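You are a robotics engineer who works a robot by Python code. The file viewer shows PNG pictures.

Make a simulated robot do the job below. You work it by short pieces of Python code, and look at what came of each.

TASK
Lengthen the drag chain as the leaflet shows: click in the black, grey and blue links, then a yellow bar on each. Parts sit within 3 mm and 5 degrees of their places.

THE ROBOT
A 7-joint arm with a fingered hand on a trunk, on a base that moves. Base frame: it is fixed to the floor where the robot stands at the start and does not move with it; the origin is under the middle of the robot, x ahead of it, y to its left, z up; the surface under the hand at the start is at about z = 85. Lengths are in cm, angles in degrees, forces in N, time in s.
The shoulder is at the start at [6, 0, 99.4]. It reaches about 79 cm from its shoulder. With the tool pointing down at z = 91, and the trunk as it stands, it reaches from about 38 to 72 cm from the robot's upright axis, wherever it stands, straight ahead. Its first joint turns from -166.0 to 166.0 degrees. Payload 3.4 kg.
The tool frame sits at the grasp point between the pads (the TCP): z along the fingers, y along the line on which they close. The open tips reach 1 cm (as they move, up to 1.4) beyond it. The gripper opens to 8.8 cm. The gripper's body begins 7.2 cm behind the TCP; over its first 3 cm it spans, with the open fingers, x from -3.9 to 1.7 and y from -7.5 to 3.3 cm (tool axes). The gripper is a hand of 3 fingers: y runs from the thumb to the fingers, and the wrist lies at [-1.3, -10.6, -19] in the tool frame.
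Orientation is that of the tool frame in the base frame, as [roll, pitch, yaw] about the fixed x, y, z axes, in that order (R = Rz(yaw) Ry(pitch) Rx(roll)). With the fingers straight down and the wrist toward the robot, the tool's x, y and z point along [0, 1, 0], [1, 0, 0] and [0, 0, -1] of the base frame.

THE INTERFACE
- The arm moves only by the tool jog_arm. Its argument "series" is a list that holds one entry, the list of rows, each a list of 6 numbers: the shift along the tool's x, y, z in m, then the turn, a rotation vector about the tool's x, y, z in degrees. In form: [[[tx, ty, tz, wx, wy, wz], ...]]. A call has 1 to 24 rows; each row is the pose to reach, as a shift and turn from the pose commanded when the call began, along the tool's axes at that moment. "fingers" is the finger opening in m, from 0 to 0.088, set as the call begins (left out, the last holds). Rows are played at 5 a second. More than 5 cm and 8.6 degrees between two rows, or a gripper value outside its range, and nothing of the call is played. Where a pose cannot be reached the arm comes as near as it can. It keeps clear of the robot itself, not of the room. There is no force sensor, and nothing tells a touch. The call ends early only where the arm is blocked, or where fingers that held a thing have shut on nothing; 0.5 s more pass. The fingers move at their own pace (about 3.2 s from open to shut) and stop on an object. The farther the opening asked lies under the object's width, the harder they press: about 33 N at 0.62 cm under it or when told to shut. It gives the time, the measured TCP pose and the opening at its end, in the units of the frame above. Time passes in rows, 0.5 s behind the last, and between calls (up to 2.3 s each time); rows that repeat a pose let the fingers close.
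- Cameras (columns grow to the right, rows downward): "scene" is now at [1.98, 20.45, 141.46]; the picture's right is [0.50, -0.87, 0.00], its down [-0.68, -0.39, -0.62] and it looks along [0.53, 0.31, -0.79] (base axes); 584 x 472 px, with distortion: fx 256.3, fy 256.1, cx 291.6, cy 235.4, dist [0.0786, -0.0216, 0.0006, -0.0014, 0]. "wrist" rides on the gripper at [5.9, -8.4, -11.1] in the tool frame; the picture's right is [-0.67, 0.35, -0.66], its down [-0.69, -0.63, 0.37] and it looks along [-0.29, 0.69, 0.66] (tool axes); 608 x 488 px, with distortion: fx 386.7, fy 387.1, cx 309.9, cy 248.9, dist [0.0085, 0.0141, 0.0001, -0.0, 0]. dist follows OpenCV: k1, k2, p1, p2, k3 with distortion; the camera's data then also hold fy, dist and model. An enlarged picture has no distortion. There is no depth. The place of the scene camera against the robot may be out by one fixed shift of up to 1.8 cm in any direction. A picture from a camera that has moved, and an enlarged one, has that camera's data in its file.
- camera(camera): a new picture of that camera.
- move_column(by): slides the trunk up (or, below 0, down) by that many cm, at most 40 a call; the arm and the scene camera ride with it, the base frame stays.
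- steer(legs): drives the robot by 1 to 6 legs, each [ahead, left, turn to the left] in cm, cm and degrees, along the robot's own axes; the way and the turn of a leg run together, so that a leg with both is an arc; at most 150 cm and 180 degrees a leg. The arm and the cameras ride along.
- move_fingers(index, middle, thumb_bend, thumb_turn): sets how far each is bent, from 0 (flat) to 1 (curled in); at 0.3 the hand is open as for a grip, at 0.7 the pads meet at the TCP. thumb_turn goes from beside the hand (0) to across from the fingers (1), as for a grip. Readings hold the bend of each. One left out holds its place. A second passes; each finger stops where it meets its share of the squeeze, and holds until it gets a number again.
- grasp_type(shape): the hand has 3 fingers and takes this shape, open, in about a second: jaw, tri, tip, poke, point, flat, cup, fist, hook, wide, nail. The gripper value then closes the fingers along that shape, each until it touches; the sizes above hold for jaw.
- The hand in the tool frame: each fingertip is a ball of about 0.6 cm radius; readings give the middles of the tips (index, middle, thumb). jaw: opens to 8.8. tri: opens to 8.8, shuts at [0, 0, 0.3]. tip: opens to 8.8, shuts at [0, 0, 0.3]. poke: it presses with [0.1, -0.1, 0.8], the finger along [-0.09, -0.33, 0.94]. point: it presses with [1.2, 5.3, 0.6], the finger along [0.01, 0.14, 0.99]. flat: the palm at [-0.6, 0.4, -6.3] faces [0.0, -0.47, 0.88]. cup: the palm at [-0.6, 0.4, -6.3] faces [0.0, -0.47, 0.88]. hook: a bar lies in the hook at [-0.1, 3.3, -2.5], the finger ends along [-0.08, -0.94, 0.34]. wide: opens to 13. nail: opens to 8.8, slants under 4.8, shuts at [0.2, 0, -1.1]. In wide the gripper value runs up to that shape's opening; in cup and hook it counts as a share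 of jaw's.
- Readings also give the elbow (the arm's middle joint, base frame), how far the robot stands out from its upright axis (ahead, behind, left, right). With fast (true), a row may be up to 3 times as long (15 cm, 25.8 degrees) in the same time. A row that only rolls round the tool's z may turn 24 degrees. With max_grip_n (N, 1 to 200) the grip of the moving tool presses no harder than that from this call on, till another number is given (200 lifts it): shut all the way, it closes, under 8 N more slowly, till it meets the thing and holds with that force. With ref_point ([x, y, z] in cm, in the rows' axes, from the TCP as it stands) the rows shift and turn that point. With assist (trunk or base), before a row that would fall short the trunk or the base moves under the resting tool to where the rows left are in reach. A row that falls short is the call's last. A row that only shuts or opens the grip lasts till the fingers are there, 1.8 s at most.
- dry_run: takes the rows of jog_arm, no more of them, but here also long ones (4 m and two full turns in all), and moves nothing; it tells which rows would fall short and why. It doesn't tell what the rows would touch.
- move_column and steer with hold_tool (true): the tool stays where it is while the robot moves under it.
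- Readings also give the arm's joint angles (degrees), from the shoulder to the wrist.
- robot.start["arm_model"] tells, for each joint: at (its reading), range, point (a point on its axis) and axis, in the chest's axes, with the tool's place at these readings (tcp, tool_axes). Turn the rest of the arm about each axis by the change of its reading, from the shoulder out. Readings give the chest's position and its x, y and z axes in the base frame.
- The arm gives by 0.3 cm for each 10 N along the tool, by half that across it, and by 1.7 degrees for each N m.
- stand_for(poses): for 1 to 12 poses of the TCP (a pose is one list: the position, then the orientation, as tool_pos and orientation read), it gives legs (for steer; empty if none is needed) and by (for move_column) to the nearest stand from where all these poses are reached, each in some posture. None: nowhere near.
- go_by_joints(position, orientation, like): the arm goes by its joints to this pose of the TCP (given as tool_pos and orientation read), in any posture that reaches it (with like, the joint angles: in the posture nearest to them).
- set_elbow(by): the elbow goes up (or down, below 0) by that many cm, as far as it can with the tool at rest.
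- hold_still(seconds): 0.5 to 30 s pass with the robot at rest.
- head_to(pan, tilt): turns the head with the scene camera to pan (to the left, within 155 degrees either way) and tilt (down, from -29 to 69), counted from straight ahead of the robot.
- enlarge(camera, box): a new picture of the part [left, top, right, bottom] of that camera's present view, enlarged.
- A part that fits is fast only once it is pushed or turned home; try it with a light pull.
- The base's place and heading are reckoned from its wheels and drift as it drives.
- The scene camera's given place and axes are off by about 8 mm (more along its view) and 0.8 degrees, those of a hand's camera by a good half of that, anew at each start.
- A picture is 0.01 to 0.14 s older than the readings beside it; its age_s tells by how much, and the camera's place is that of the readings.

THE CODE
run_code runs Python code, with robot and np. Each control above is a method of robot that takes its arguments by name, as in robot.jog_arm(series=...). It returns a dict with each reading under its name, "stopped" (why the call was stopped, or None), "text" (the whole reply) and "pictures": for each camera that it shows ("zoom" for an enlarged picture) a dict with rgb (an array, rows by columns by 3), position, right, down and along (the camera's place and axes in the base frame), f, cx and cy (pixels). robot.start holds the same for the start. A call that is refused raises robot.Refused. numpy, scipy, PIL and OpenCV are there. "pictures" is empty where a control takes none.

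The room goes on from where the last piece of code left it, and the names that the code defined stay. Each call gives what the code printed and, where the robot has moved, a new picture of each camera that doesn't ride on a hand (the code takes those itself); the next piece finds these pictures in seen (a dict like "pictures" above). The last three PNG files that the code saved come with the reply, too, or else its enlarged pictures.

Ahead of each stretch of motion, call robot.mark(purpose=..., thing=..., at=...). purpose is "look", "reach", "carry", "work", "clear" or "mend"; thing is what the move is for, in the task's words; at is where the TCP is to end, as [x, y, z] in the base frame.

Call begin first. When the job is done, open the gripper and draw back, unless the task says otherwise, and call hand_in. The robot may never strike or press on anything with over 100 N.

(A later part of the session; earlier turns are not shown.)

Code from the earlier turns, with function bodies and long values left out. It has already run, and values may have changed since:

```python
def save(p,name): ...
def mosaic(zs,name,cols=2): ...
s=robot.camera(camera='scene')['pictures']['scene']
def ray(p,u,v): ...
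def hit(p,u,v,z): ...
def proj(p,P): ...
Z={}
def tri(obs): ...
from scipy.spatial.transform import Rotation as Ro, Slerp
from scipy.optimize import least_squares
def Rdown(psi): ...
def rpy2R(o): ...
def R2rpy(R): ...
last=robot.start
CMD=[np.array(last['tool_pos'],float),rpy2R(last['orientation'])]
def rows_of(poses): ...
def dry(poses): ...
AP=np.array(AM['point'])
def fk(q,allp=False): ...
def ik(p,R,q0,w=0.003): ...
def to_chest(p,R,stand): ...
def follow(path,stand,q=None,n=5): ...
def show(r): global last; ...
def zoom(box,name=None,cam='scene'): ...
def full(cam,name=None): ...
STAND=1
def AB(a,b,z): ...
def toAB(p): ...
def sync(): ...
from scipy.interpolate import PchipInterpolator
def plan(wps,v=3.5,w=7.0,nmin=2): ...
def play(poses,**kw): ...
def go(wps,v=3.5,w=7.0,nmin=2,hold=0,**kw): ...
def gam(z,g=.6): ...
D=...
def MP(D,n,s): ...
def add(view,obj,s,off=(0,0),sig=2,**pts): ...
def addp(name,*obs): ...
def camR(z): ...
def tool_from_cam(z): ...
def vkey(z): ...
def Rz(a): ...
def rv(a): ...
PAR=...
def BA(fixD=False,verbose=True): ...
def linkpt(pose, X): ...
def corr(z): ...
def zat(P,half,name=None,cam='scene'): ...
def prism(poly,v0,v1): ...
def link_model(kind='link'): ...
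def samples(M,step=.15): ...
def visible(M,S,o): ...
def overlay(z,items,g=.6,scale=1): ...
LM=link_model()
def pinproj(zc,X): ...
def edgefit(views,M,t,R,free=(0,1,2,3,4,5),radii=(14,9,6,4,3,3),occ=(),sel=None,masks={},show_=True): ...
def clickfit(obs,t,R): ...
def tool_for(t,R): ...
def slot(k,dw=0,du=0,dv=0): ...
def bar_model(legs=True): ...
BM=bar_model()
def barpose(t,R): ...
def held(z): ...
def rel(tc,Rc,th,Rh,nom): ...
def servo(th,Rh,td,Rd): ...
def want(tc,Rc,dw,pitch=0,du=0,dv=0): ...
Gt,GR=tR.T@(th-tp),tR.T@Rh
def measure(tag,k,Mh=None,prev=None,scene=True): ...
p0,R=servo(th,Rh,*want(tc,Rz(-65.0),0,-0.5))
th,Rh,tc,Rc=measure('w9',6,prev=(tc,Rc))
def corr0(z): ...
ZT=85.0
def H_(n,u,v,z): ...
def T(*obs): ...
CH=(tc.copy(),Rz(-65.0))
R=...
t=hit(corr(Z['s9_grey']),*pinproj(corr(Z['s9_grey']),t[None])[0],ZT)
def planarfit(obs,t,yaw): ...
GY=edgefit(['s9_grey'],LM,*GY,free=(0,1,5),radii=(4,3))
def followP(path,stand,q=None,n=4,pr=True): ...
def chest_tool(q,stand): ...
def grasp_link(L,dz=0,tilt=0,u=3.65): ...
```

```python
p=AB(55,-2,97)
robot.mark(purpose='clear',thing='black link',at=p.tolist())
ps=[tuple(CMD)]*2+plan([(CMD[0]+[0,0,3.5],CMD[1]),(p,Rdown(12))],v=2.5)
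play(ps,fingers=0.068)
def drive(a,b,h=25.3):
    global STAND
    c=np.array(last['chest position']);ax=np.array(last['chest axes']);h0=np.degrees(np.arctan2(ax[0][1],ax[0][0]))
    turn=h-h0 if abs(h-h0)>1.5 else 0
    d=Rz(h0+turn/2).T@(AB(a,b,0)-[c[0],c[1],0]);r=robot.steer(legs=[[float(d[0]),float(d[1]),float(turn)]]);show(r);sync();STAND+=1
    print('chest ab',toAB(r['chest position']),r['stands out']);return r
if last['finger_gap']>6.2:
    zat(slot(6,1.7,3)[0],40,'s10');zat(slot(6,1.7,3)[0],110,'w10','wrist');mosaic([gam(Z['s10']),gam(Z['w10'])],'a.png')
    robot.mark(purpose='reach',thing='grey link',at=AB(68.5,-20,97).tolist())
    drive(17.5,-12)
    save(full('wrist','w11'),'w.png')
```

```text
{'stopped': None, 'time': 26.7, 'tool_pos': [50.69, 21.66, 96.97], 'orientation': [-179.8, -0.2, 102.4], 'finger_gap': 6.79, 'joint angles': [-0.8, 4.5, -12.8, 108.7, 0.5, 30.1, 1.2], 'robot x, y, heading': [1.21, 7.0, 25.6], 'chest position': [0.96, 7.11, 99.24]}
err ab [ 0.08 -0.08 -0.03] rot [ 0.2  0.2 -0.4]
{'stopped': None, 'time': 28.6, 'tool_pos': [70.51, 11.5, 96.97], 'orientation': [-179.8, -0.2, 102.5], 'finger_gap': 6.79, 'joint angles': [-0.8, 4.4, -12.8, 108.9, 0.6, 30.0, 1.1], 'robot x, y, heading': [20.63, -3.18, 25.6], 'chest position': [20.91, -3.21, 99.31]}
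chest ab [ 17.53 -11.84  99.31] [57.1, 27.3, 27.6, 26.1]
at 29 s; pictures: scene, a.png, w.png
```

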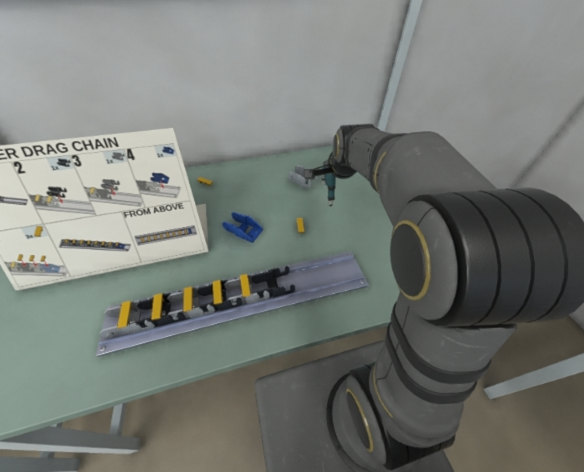

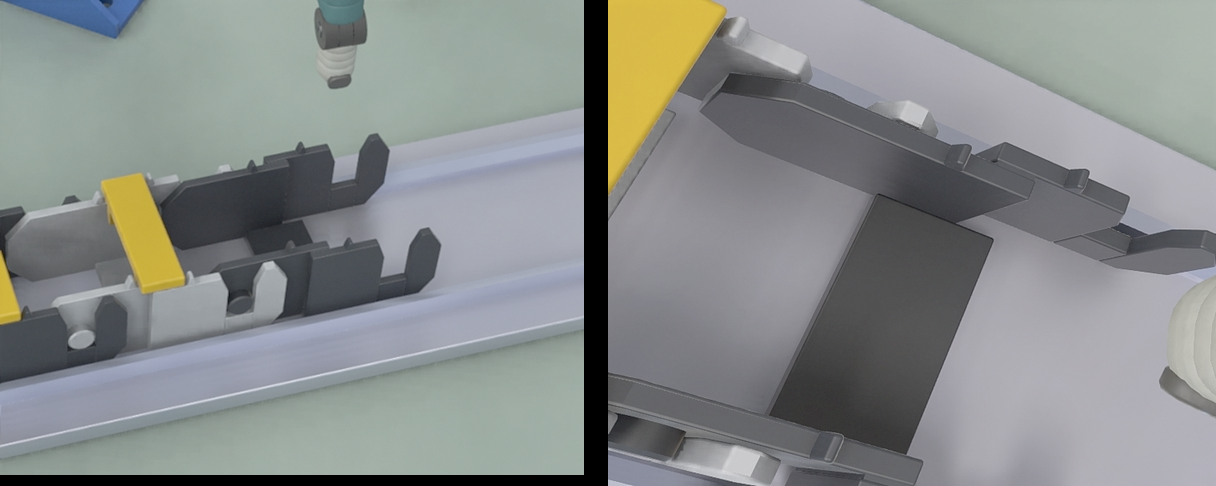

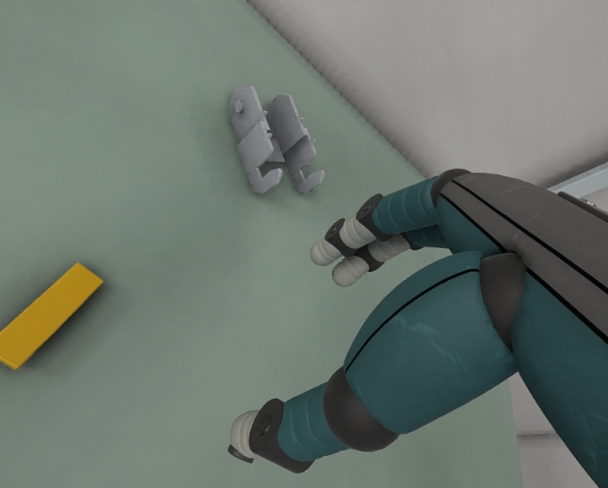

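```python
full('scene','s11');full('wrist','w11')
zoom([205,80,350,200],'w11_grey','wrist');zoom([0,250,150,375],'w11_bar1','wrist');zoom([175,160,225,200],'s11_bar2');zoom([230,250,305,310],'s11_end');zoom([217,207,269,249],'s11_blue');zoom([280,209,320,241],'s11_bar1')
GY=edgefit(['w11_grey'],LM,*GY,free=(0,1,5),radii=(20,14,9,6,4,3))
e6=edgefit(['s11_end'],LM,*slot(6),free=(0,1,5),radii=(14,9,6,4,3),occ=[(LM,*slot(5))]);print(toAB(slot(6)[0]))
mosaic([overlay(Z['w11_grey'],[(LM,*GY,(255,0,0))]),Z['w11_bar1'],Z['s11_bar2'],overlay(Z['s11_end'],[(LM,*e6,(255,0,0))])],'a.png')
mosaic([Z['s11_blue'],Z['s11_bar1'],zoom([150,115,230,265],'s11_leaf')],'b.png')
print(H_('s11',200,353,ZT),H_('s11',390,295,ZT),H_('s11',174,128,113),H_('s11',206,204,ZT),H_('s11',209,251,ZT))
```

```text
n 1293 med 0.5 ab [ 91.54 -17.59  85.  ] rpy [   0.      0.   -113.36]
n 1264 med 0.7 ab [51.87  2.27 85.72] rpy [  0.     0.   -65.15]
[51.77  2.19 85.72]
[41.91 16.36 85.  ] [ 43.06 -26.7   85.  ] [ 78.81  12.41 113.  ] [86.3  12.95 85.  ] [67.41 13.25 85.  ]
at 29 s; pictures: a.png, b.png
```

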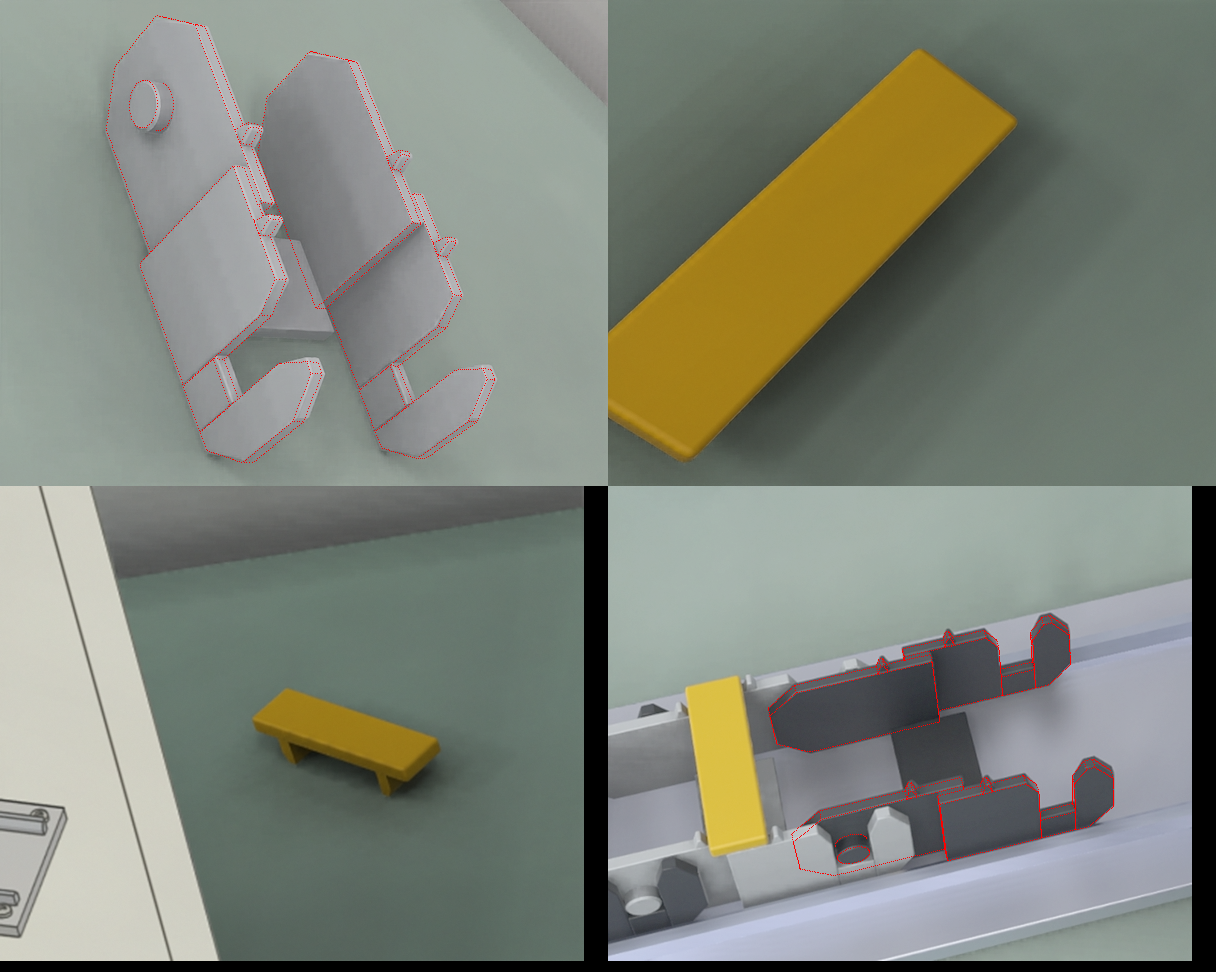

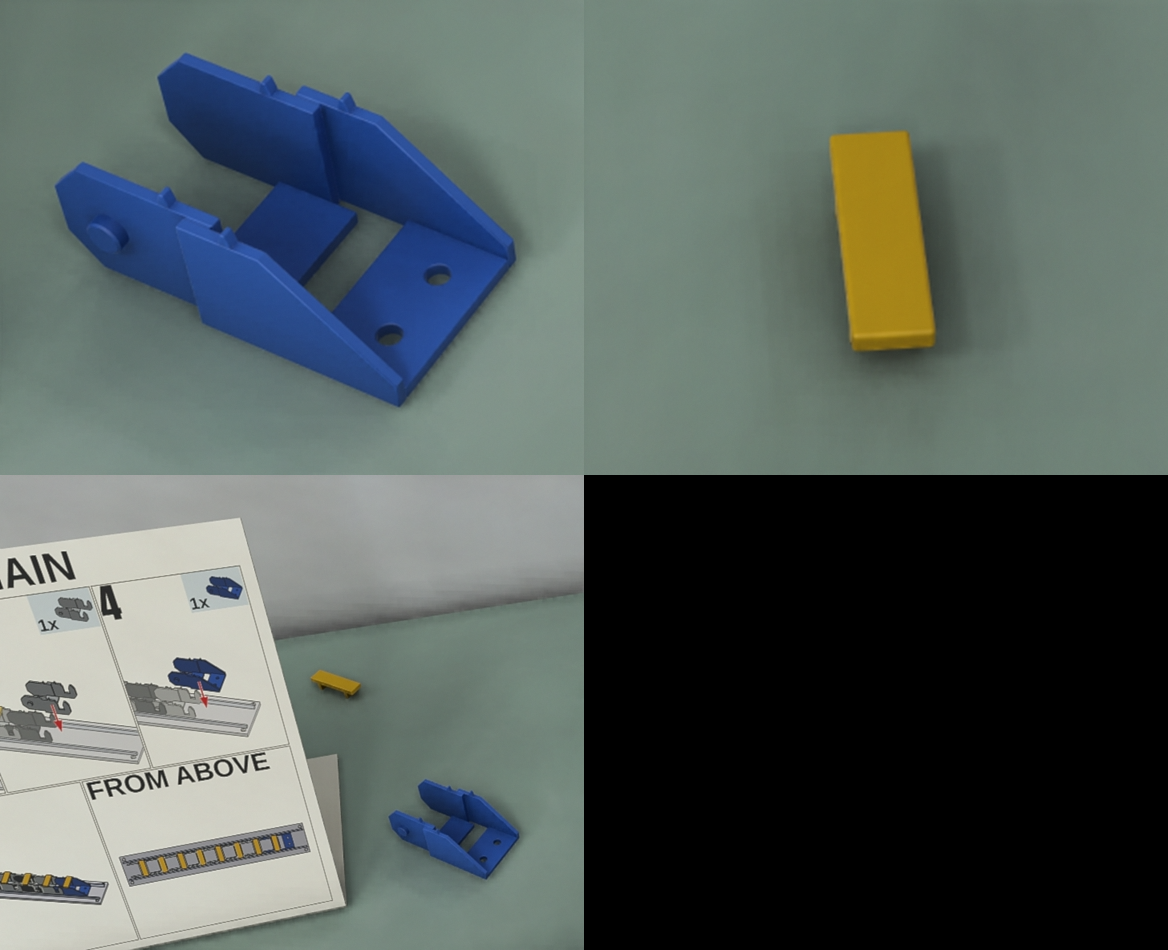

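```python
def safe(ps,**kw):
    for i in range(0,len(ps),24):
        r=robot.dry_run(series=[rows_of(ps[i:i+24])])
        if 'every row is in reach' not in r['text']: print('NOT PLAYED',r['text']);return None
    return play(ps,**kw)
g=grasp_link(GY,0,8,3.75)
robot.mark(purpose='reach',thing='grey link',at=g[0].tolist())
def approach(wps,final,steps=(2.2,1.3,.6,.15,0),v=3.3,w=7):
    # flowing path that ends in a slow straight descent
    P=[CMD[0]]+[p for p,R in wps];Rs=[CMD[1]]+[R for p,R in wps];c=[0]
    for i in range(len(P)-1): c.append(c[-1]+max(np.linalg.norm(P[i+1]-P[i])/v,np.degrees(Ro.from_matrix(Rs[i].T@Rs[i+1]).magnitude())/w,1e-3))
    c=np.array(c);n=int(np.ceil(c[-1]+1.7))
    sp=np.minimum(np.minimum(np.arange(n)+.7,np.arange(n)[::-1]*.6+.9),2.2);t=np.minimum(np.cumsum(sp)/sp.sum()*c[-1],c[-1])
    pos=PchipInterpolator(c,np.array([toAB(p) for p in P]))(t);rot=Slerp(c,Ro.from_matrix(Rs))(t).as_matrix()
    return [(AB(*p),R) for p,R in zip(pos,rot)]+[(final[0]+[0,0,d],final[1]) for d in steps]
ps=approach([(g[0]+AB(-1.5,0,6),g[1]),(g[0]+[0,0,3.3],g[1])],g)
if safe(ps):
    full('wrist','w12');zoom([110,185,410,425],'w12h','wrist')
    t,R=edgefit(['w12h'],LM,*GY);tp,tR=tool_from_cam(Z['w12']);print('TCP in link',R.T@(tp-t),R2rpy(tR.T@R))
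    mosaic([overlay(Z['w12h'],[(LM,t,R,(255,0,0))]),zat(g[0],30)],'a.png')
```

```text
{'stopped': None, 'time': 32.4, 'tool_pos': [88.98, 19.73, 87.71], 'orientation': [180.0, -7.8, 66.7], 'finger_gap': 6.79, 'joint angles': [-5.5, 61.7, -23.0, 41.6, -3.1, 47.7, 52.7], 'robot x, y, heading': [20.61, -3.18, 25.6], 'chest position': [20.93, -3.16, 99.31]}
err ab [ 0.16 -0.13  0.01] rot [ 0.01 -0.2  -0.06]
n 916 med 0.52 ab [ 91.52 -17.62  84.95] rpy [  -0.71    0.53 -113.14]
TCP in link [3.88 0.01 2.76] [179.18   7.22 179.64]
at 32 s; pictures: scene, a.png
```

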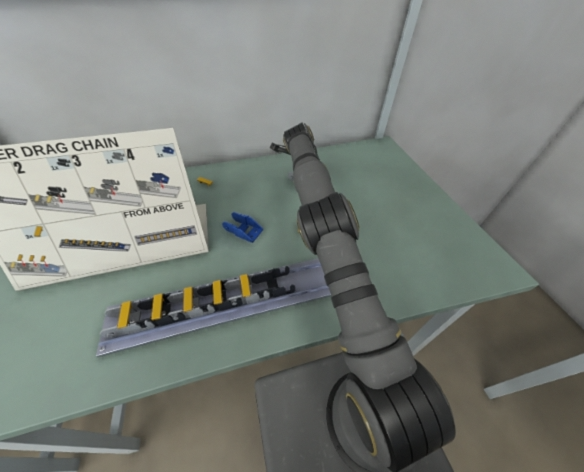

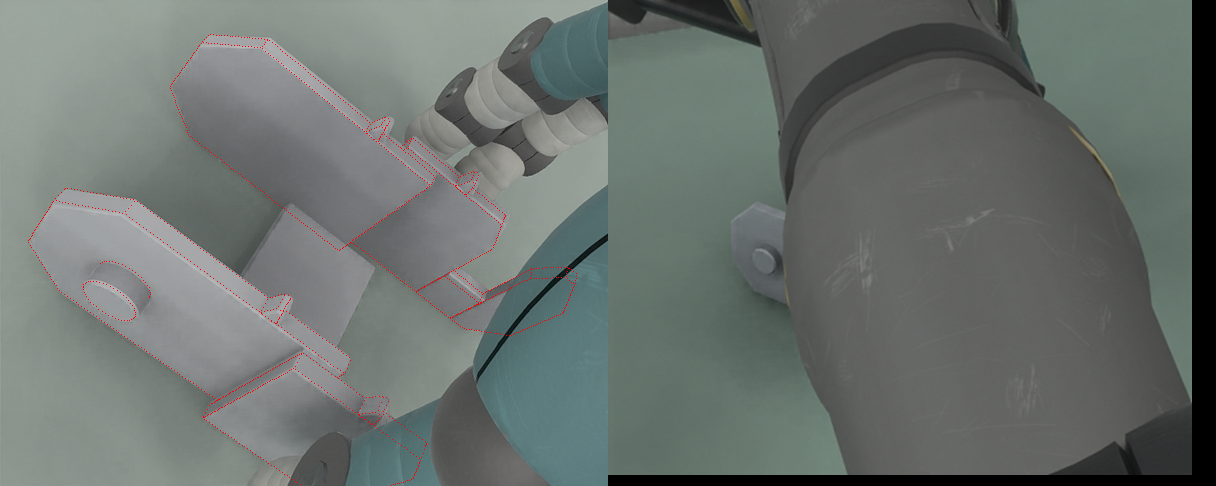

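```python
GY=(t,R)
play([tuple(CMD)]*2,fingers=0.044,max_grip_n=30);print(last['fingertips'])
def regrip(tag,M,L,box=[110,185,410,425],**kw):
    global Gt,GR
    full('wrist',tag);zoom(box,tag+'h','wrist')
    t,R=edgefit([tag+'h'],M,*(L or held(Z[tag])),**kw);tp,tR=tool_from_cam(Z[tag]);Gt,GR=tR.T@(t-tp),tR.T@R;print('in tool',Gt,R2rpy(GR))
    return overlay(Z[tag+'h'],[(M,t,R,(255,0,0))])
i1=regrip('w13',LM,GY)
if 4.4<last['finger_gap']<5.4:
    p1,R1=tool_for(*slot(7,4.5));a1=toAB(p1);pm=AB(a1[0]+11.5,a1[1]-7,96)
    robot.mark(purpose='carry',thing='grey link',at=p1.tolist())
    safe(plan([(CMD[0]+AB(-.5,0,3),CMD[1]),(AB(82,-19,95),CMD[1]@rv([0,0,-8])),(pm,R1)]))
    i2=regrip('w14',LM,None);mosaic([i1,i2],'a.png')
BL_=planarfit([('s11_blue','lug1',-1,167,189),('s11_blue','lug2',-1,228,228),('s11_blue','lug1',1,268,77),('s11_blue','lug2',1,347,94),('s11_blue','pin',-1,104,238)],AB(74.5,6,ZT),-107)
st=(*AB(6,-5,0)[:2],25.3,99.4)
followP([chest_tool(np.array(last['joint angles']),st),grasp_link(slot(7),0,8),grasp_link(BL_,6,15),grasp_link(BL_,0,15),grasp_link(slot(8),0,15),(AB(69,-12.5,92),Rdown(103)),(AB(69,-12.5,86.4),Rdown(103)),(AB(51.8,-.8,89.8),Rdown(115))],st);
followP([chest_tool(np.array(last['joint angles']),st),grasp_link(slot(8),0,15),(AB(69,-12.5,92),Rdown(-77)),(AB(69,-12.5,86.4),Rdown(-77)),(AB(51.8,-.8,89.8),Rdown(-65))],st);
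```

```text
{'stopped': None, 'time': 33.8, 'tool_pos': [88.98, 19.72, 87.69], 'orientation': [180.0, -7.8, 66.7], 'finger_gap': 4.35, 'joint angles': [-5.5, 61.7, -23.0, 41.7, -3.1, 47.7, 52.7], 'robot x, y, heading': [20.61, -3.18, 25.6], 'chest position': [20.93, -3.16, 99.31]}
err ab [ 0.15 -0.13 -0.01] rot [ 0.01 -0.2  -0.06]
[[0.49, 3.1, 0.34], [-0.89, 3.24, 0.27], [-0.01, -3.03, 0.2]]
n 867 med 0.51 ab [ 91.7  -17.73  84.92] rpy [  -0.75    0.27 -112.58]
in tool [3.58 0.13 3.24] [179.07   7.47 179.07]
click rms 1.1377074221615293
[51.72 -7.5  88.42] [ 24.   2.  12. 130.  47.  18. -51.] 0.01
[72.36  3.25 93.7 ] [-33.  43. -34.  69.  -1.  41.  62.] 0.0
[72.36  3.25 87.7 ] [-34.  47. -34.  73.  -0.  32.  64.] 0.0
[ 51.69 -13.54  88.42] [ 44.   9.  18. 124.  55.  30. -66.] 0.0
[ 69.  -12.5  92. ] [ 20.  71.  16.  14.  22.  93. -91.] 1.52
[ 69.  -12.5  86.4] [ 20.  77.  16.  14.  22.  90. -94.] 0.99
[51.8 -0.8 89.8] [  29.   24.   25.   99.   30.   66. -110.] 0.0
[ 51.69 -13.54  88.42] [ 61.  10.  36. 124.  50.  28. -63.] 0.01
[ 69.  -12.5  92. ] [ -5.  71. -13.  14. -25. 100.  99.] 1.06
[ 69.  -12.5  86.4] [ -5.  77. -12.  14. -25.  97. 102.] 0.53
[51.8 -0.8 89.8] [-28.  23.  -8.  99. -33.  75. 124.] 0.0
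at 34 s; pictures: scene, 165_zoom.png
```

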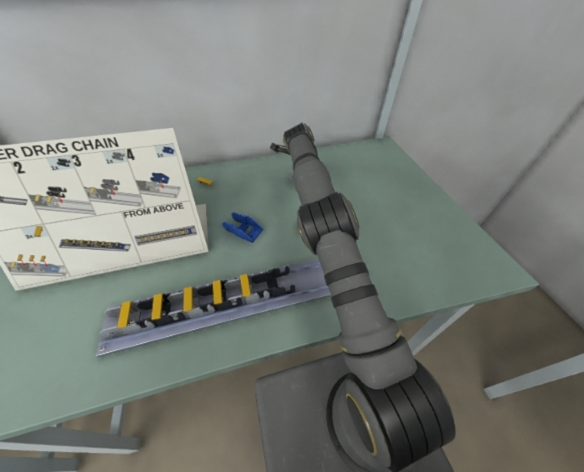

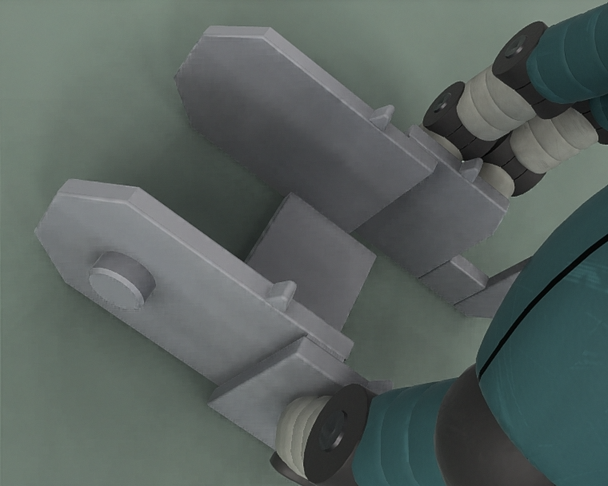

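```python
p1,R1=tool_for(*slot(7,4.5));a1=toAB(p1);pm=AB(a1[0]+9.5,a1[1]-7,94.5)
robot.mark(purpose='carry',thing='grey link',at=p1.tolist())
r=safe(plan([(CMD[0]+AB(-.5,0,3),CMD[1]),(AB(82,-19,94.5),CMD[1]@rv([0,0,-8])),(pm,R1)]))
if r and not r['stopped']:
    print(last['fingertips']);i2=regrip('w14',LM,None)
    drive(8,-5)
    th,Rh,tc,Rc=measure('w15',7)
```

```text
{'stopped': None, 'time': 36.8, 'tool_pos': [61.42, 12.58, 94.29], 'orientation': [179.1, -7.3, 114.0], 'finger_gap': 4.67, 'joint angles': [2.0, -10.6, -11.2, 130.7, 26.9, 25.7, -30.8], 'robot x, y, heading': [20.61, -3.18, 25.6], 'chest position': [20.87, -3.2, 99.31]}
err ab [-0.08 -0.06 -0.21] rot [-0.11 -0.19  0.18]
[[0.51, 3.0, 0.26], [-1.0, 3.07, 0.29], [-0.01, -3.03, 0.2]]
n 894 med 0.43 ab [ 61.2  -11.11  91.45] rpy [ -0.04  -1.52 -65.57]
in tool [3.48 0.07 3.31] [178.96   8.68 179.51]
{'stopped': None, 'time': 38.8, 'tool_pos': [50.02, 14.78, 94.4], 'orientation': [179.0, -7.2, 114.1], 'finger_gap': 4.7, 'joint angles': [2.0, -10.4, -11.3, 130.6, 26.9, 25.8, -30.8], 'robot x, y, heading': [9.43, -0.76, 25.3], 'chest position': [9.39, -0.86, 99.38]}
chest ab [ 8.12 -4.79 99.38] [49.1, 27.5, 28.1, 27.6]
n 1486 med 0.46 ab [51.74 -4.26 91.48] rpy [ -0.21  -2.52 -65.84]
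n 1790 med 0.5 ab [51.98  2.21 85.7 ] rpy [ -0.75  -0.39 -65.23]
PIN offset [ 0.4  -0.28  5.73] rot [ 0.52 -2.12 -0.63]
in tool [3.43 0.07 3.39] [178.87   9.81 179.56]
at 39 s; pictures: scene, a.png
```

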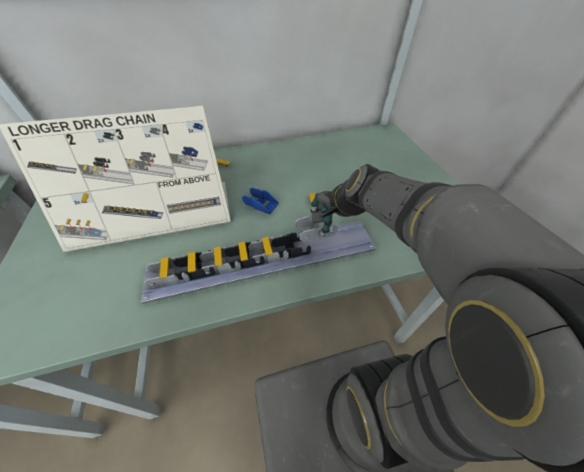

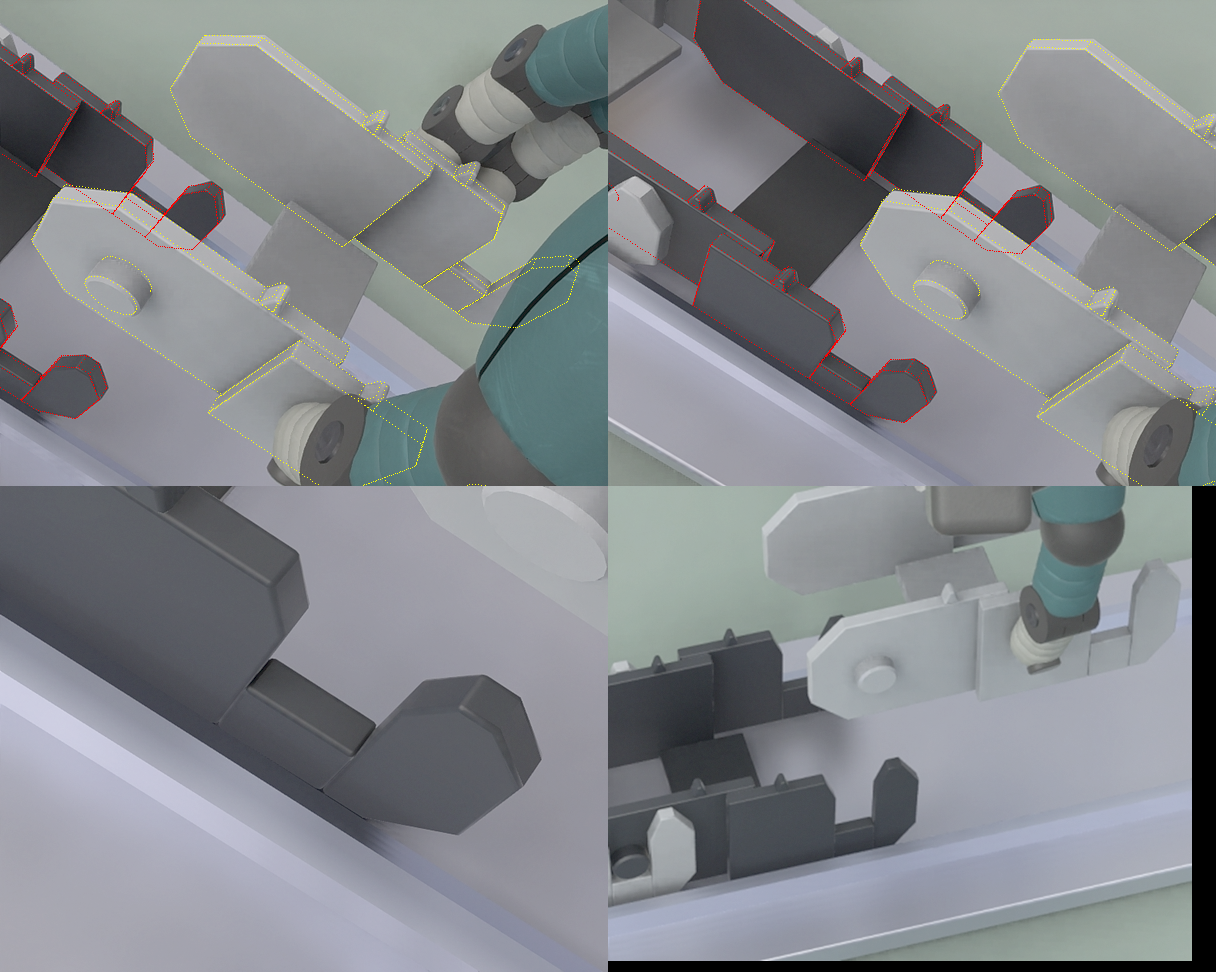

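```python
def setgrip(tag,th,Rh):
    global Gt,GR
    tp,tR=tool_from_cam(Z[tag]);Gt,GR=tR.T@(th-tp),tR.T@Rh
setgrip('w15',th,Rh)
def want(tc,Rc,dw,pitch=0,du=0,dv=0):
    Rl=Rz(R2rpy(Rc)[2]);pin=tc+Rc@[D['P'],0,D['H']/2]+Rl@[du,dv,dw];Rd=Rl@rv([-.4,pitch,0])
    return pin-Rd@[0,0,D['H']/2],Rd
p0,R=servo(th,Rh,*want(tc,Rc,0,-1.8));print(toAB(p0))
robot.mark(purpose='carry',thing='grey link',at=(p0+[0,0,2.5]).tolist())
play([(p0+[0,0,d],R) for d in(5.2,4.6,4.0,3.5,3.0,2.5)])
th,Rh,tc,Rc=measure('w16',7,prev=(tc,Rc))
```

```text
[51.79 -7.67 88.62]
{'stopped': None, 'time': 41.3, 'tool_pos': [50.3, 15.24, 91.07], 'orientation': [179.4, -7.8, 114.4], 'finger_gap': 4.64, 'joint angles': [-1.2, -5.7, -14.4, 132.7, 37.5, 21.0, -41.6], 'robot x, y, heading': [9.43, -0.77, 25.3], 'chest position': [9.38, -0.87, 99.38]}
err ab [ 0.2  -0.05 -0.05] rot [ 0.17 -0.13  0.28]
n 1463 med 0.46 ab [51.99 -3.86 88.38] rpy [ -0.67  -0.16 -64.86]
n 1691 med 0.5 ab [52.    2.15 85.78] rpy [ -0.63  -0.32 -65.2 ]
PIN offset [-0.02  0.02  2.57] rot [-0.04  0.15  0.34]
in tool [3.5  0.03 3.28] [178.67   7.99 179.2 ]
at 41 s; pictures: scene, a.png
```

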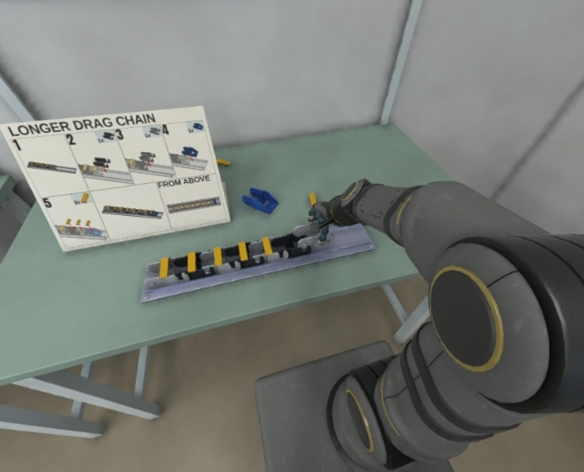

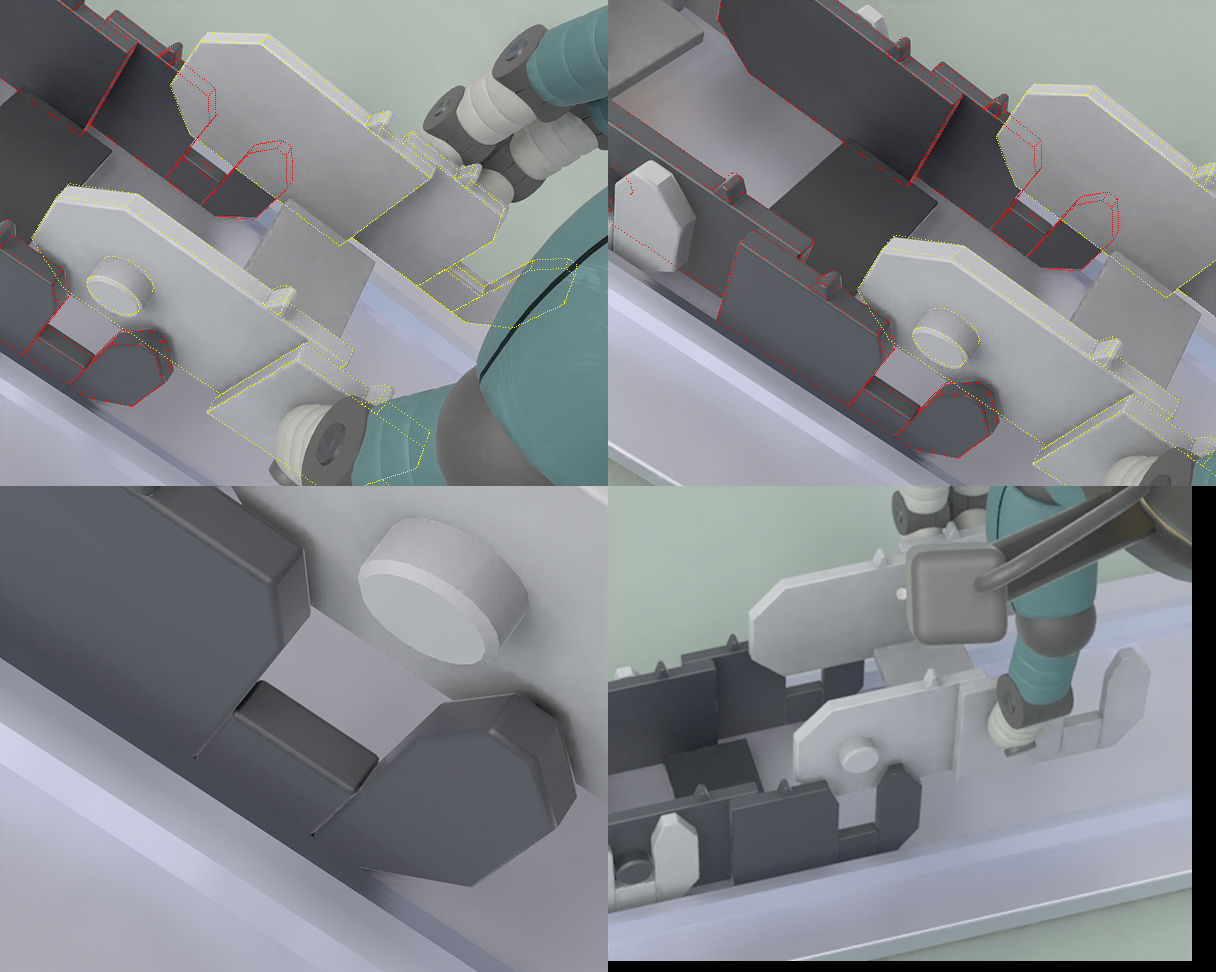

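```python
setgrip('w16',th,Rh)
p0=CMD[0]-[0,0,2.55]+AB(.08,0,0);R=CMD[1]
robot.mark(purpose='work',thing='grey link',at=p0.tolist())
play([(p0+[0,0,d],R) for d in(2.2,1.7,1.2,.8,.45,.15,-.1,-.3,-.45,-.5,-.45,-.1,.2,.4)])
print(last['fingertips'])
th,Rh,tc,Rc=measure('w17',7,prev=(tc,Rc))
```

```text
{'stopped': None, 'time': 44.6, 'tool_pos': [50.34, 15.25, 88.91], 'orientation': [179.4, -7.8, 114.4], 'finger_gap': 4.66, 'joint angles': [-2.6, -2.6, -16.2, 134.2, 48.0, 18.2, -52.5], 'robot x, y, heading': [9.43, -0.76, 25.3], 'chest position': [9.39, -0.84, 99.38]}
err ab [ 0.16 -0.06 -0.06] rot [ 0.17 -0.13  0.28]
[[0.51, 2.89, 0.38], [-1.05, 3.01, 0.31], [-0.04, -3.31, 0.19]]
n 1392 med 0.47 ab [51.94 -3.84 86.15] rpy [ -0.61  -2.01 -65.3 ]
n 1338 med 0.49 ab [51.94  2.14 85.92] rpy [ -0.71  -2.35 -65.03]
PIN offset [-0.05  0.03 -0.02] rot [ 0.09  0.35 -0.27]
in tool [ 3.44 -0.02  3.39] [178.76   9.96 179.76]
at 45 s; pictures: scene, a.png
```

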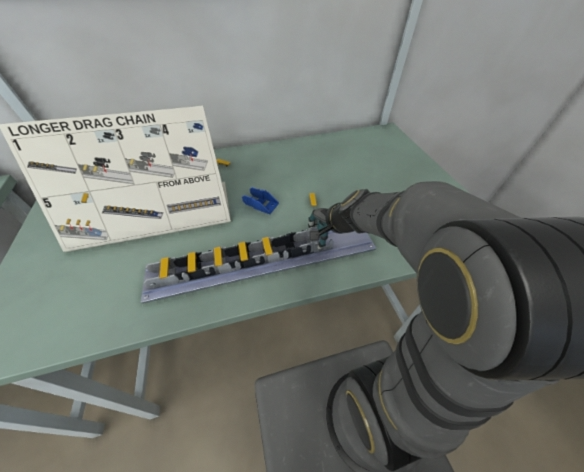

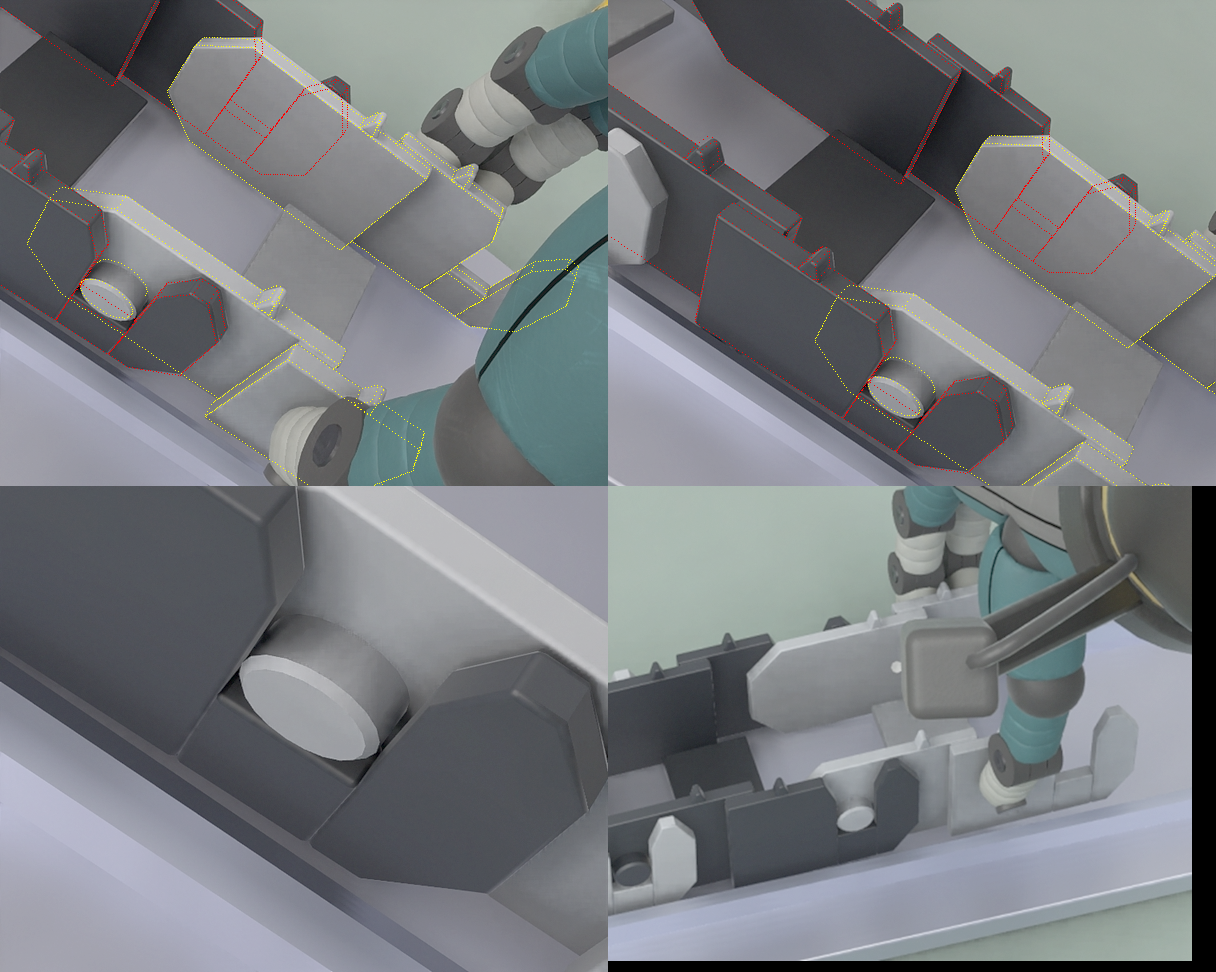

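```python
L6=(tc.copy(),Rc.copy());L7=(th.copy(),Rh.copy())
CH=(AB(51.98,8.2,85.75),Rz(-65.1))
zat(slot(6,1.7,0,-1)[0],26,'s17');zoom([0,60,200,320],'w17a','wrist');save(Z['w17'],'w.png')
e5=edgefit(['s17'],LM,*slot(5),free=(0,1,5),radii=(9,6,4,3),occ=[(LM,*L6),(BM,*barpose(*CH)),(LM,*slot(4))])
mosaic([gam(Z['s17']),gam(Z['w17a']),overlay(Z['s17'],[(LM,*e5,(255,0,0)),(LM,e5[0]+e5[1]@[6.02,0,0],e5[1],(255,255,0))]),gam(Z['s10'])],'a.png')
```

```text
n 727 med 0.89 ab [52.08  8.23 85.75] rpy [  0.     0.   -65.23]
at 45 s; pictures: w.png, a.png
```

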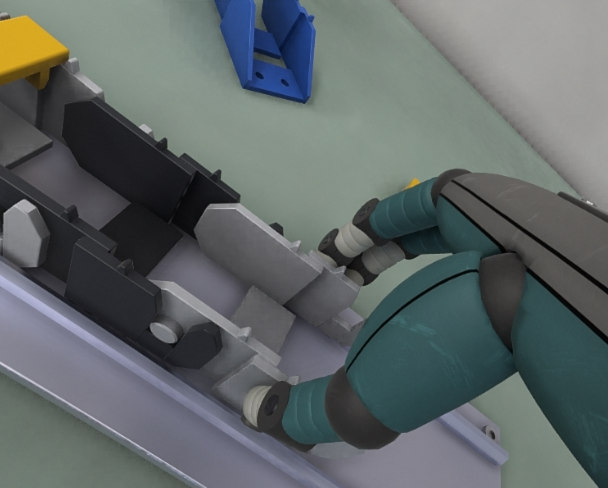

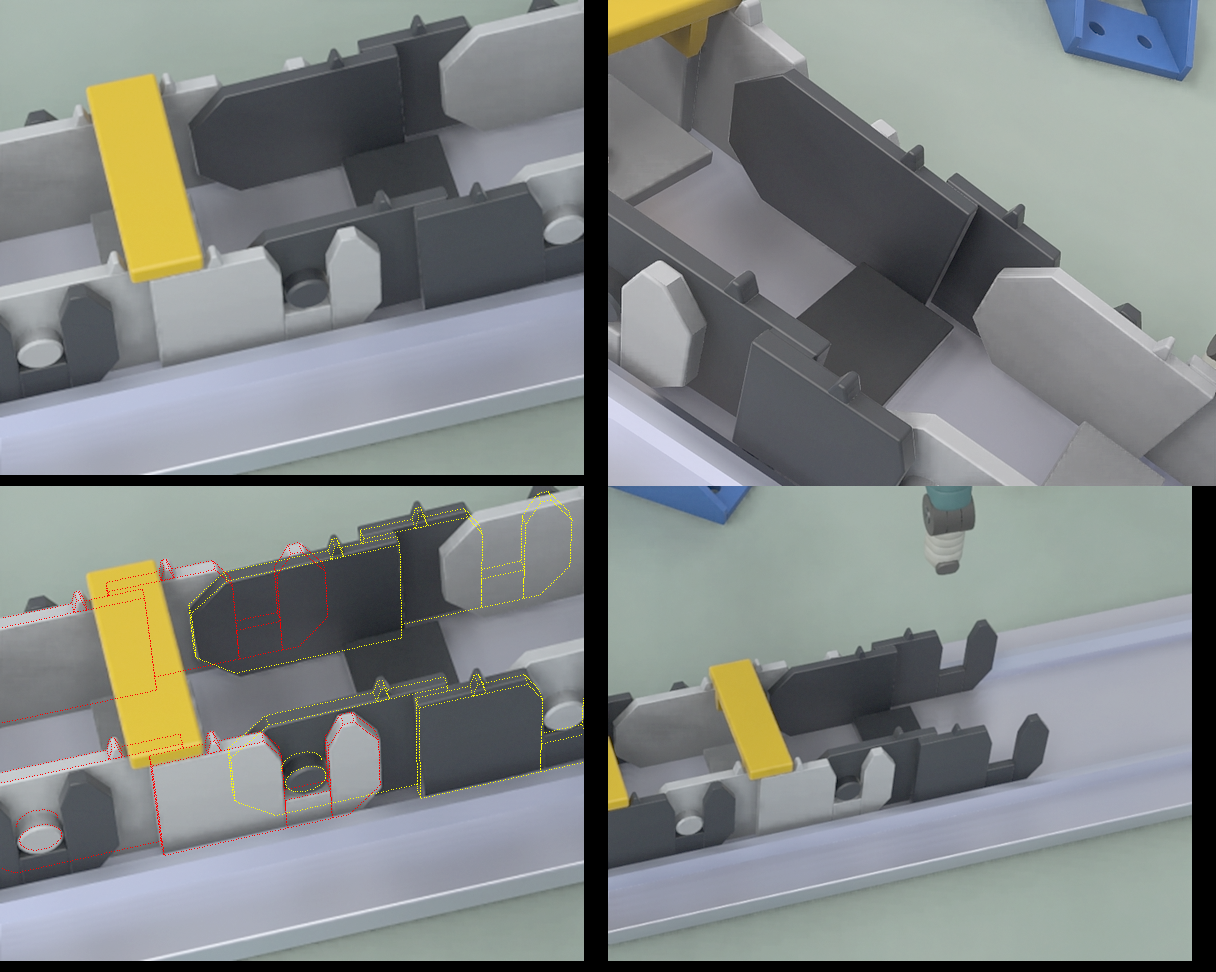

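```python
b6=edgefit(['w17a'],LM,*L6,occ=[(LM,*slot(5)),(LM,*L7)],radii=(6,4,3))
e5=edgefit(['w17a'],LM,CH[0],CH[1]@rv([-.65,-.3,0]),free=(0,1,2),occ=[(LM,*b6),(BM,*barpose(*CH))],radii=(12,9,6,4,3))
print(e5[1].T@(b6[0]+b6[1]@[0,0,1.74]-e5[0])-[D['P'],0,1.74])
zat(slot(6,1.7,0,-2.6)[0],14,'s17p')
mosaic([overlay(Z['w17a'],[(LM,*e5,(255,0,0)),(LM,*b6,(255,255,0))]),gam(Z['s17p']),gam(zat(slot(4,1.7,0,-2.6)[0],14)),gam(zat(slot(5,1.7,0,-2.6)[0],14))],'a.png')
```

```text
n 767 med 0.58 ab [51.92  2.13 85.95] rpy [ -0.69  -2.53 -65.07]
n 308 med 0.49 ab [51.97  8.24 85.89] rpy [ -0.65  -0.3  -65.1 ]
[ 0.   -0.01  0.03]
at 45 s; pictures: a.png
```

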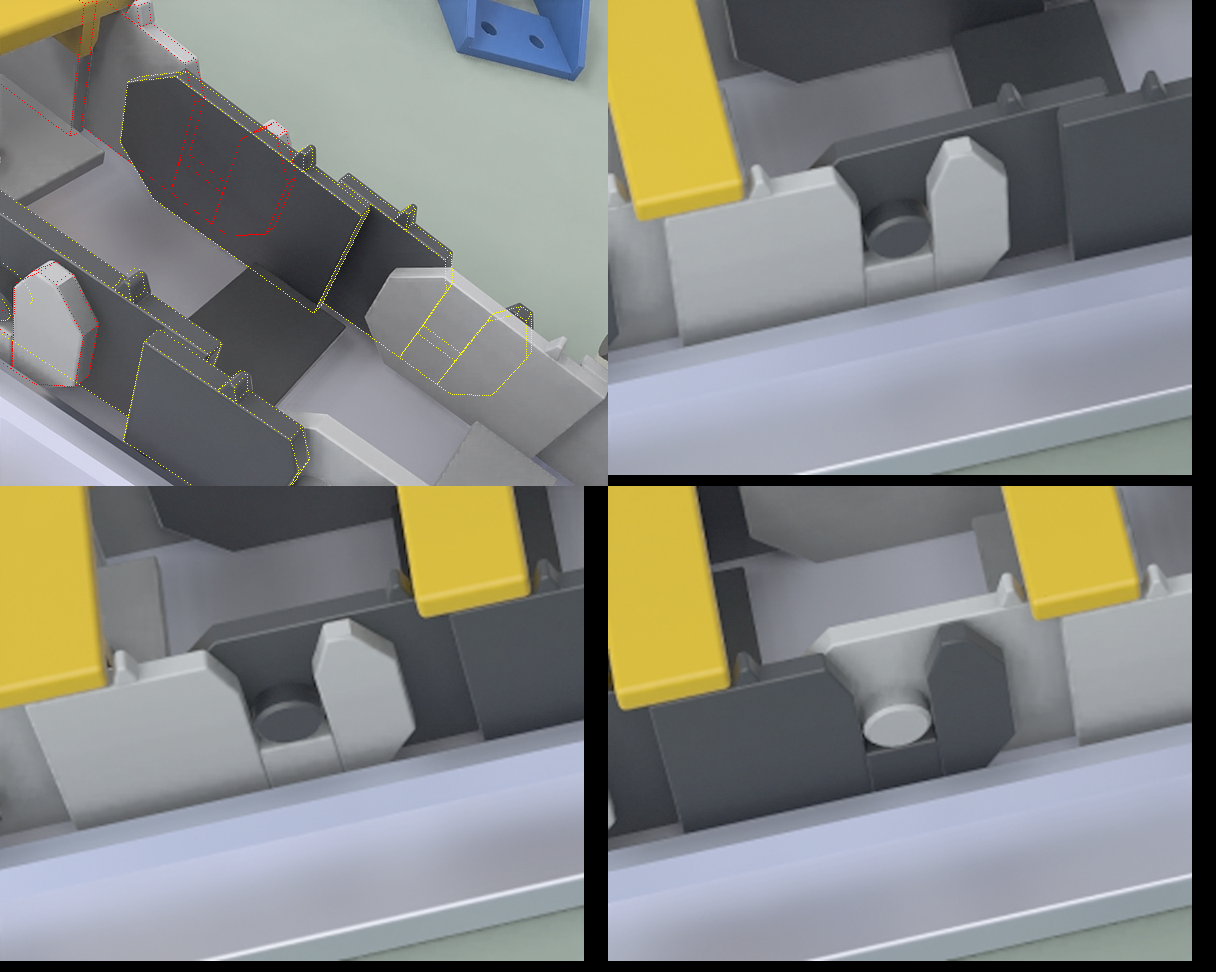

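```python
robot.mark(purpose='work',thing='grey link',at=p0.tolist())
play([(p0+[0,0,d],R) for d in(.15,-.1)])
pg=p0.copy();p0=pg+AB(0,6.0,0)
robot.mark(purpose='work',thing='black link',at=p0.tolist())
play([tuple(CMD)]*2+plan([(p0,R)],v=2),fingers=0.068)
full('wrist','w18');zoom([0,160,400,480],'w18a','wrist')
b6=edgefit(['w18a'],LM,*slot(6),occ=[(LM,*slot(5)),(LM,*slot(7))],radii=(9,6,4,3))
e5=edgefit(['w18a'],LM,*slot(5),occ=[(LM,*b6),(BM,*barpose(*CH)),(LM,*slot(4))],radii=(9,6,4,3))
print(e5[1].T@(b6[0]+b6[1]@[0,0,1.74]-e5[0])-[D['P'],0,1.74]);setgrip('w18',*b6);print(Gt)
mosaic([overlay(Z['w18a'],[(LM,*e5,(255,0,0)),(LM,*b6,(255,255,0))]),gam(zat(slot(6,1.7,3,-1)[0],36))],'a.png')
```

```text
{'stopped': None, 'time': 45.3, 'tool_pos': [50.31, 15.18, 88.52], 'orientation': [179.4, -7.8, 114.4], 'finger_gap': 4.66, 'joint angles': [-2.8, -1.9, -16.4, 134.4, 50.3, 17.6, -54.8], 'robot x, y, heading': [9.43, -0.77, 25.3], 'chest position': [9.38, -0.87, 99.39]}
err ab [ 0.1  -0.11  0.05] rot [ 0.17 -0.13  0.28]
{'stopped': None, 'time': 48.3, 'tool_pos': [47.81, 20.61, 88.51], 'orientation': [179.4, -7.8, 114.3], 'finger_gap': 6.91, 'joint angles': [-5.3, -3.6, -6.5, 136.2, 33.1, 11.3, -28.2], 'robot x, y, heading': [9.43, -0.77, 25.3], 'chest position': [9.39, -0.85, 99.38]}
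err ab [ 0.16 -0.13 -0.06] rot [ 0.16 -0.13  0.38]
n 715 med 0.46 ab [51.94  2.22 85.87] rpy [ -1.01  -0.12 -64.94]
n 545 med 0.79 ab [52.14  8.34 85.65] rpy [ -0.32   0.29 -64.62]
[ 0.06 -0.2   0.26]
[ 3.53 -0.16  3.09]
at 48 s; pictures: scene, a.png
```

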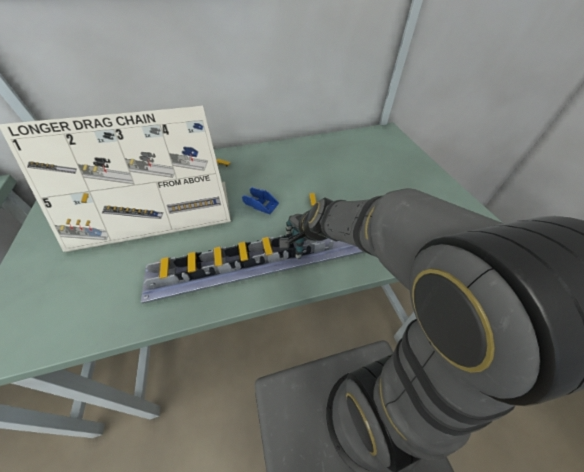

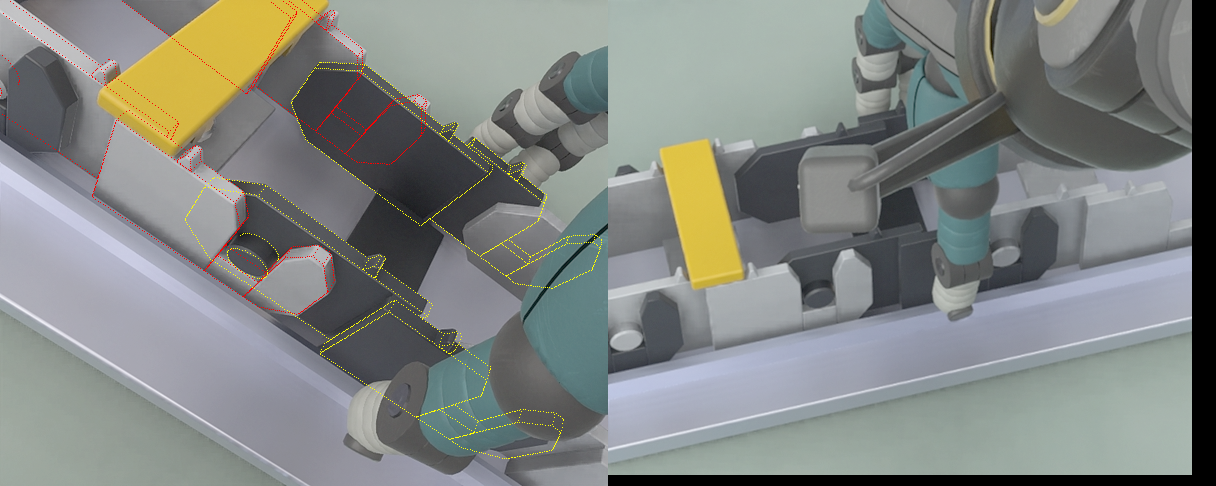

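```python
p0=p0+AB(-.12,0,0)
robot.mark(purpose='work',thing='black link',at=(p0+[0,0,.4]).tolist())
play([tuple(CMD)]+[(p0,R)]*2+[(p0+[0,0,d],R) for d in(.15,.3,.4)],fingers=0.044)
print(last['fingertips'])
CH=(AB(51.95,8.24,85.87),Rz(-65.0)@rv([-.7,-.1,0]))
th,Rh,tc,Rc=measure('w19',6)
```

```text
{'stopped': None, 'time': 50.5, 'tool_pos': [47.76, 20.61, 89.01], 'orientation': [179.3, -7.8, 114.4], 'finger_gap': 4.49, 'joint angles': [-4.7, -4.5, -5.8, 136.2, 30.7, 12.0, -25.8], 'robot x, y, heading': [9.43, -0.77, 25.3], 'chest position': [9.39, -0.85, 99.39]}
err ab [ 0.24 -0.11  0.04] rot [ 0.07 -0.13  0.28]
[[0.51, 3.01, 0.27], [-0.9, 3.05, 0.36], [-0.01, -2.96, 0.28]]
n 1136 med 0.5 ab [51.92  2.06 86.32] rpy [ -1.3   0.7 -65.3]
n 1053 med 0.96 ab [52.01  8.14 85.68] rpy [ -0.45   0.28 -64.56]
PIN offset [ 0.04 -0.08  0.67] rot [-0.85  0.43 -0.73]
in tool [ 3.55 -0.01  3.15] [178.06   7.02 179.58]
at 50 s; pictures: scene, a.png
```

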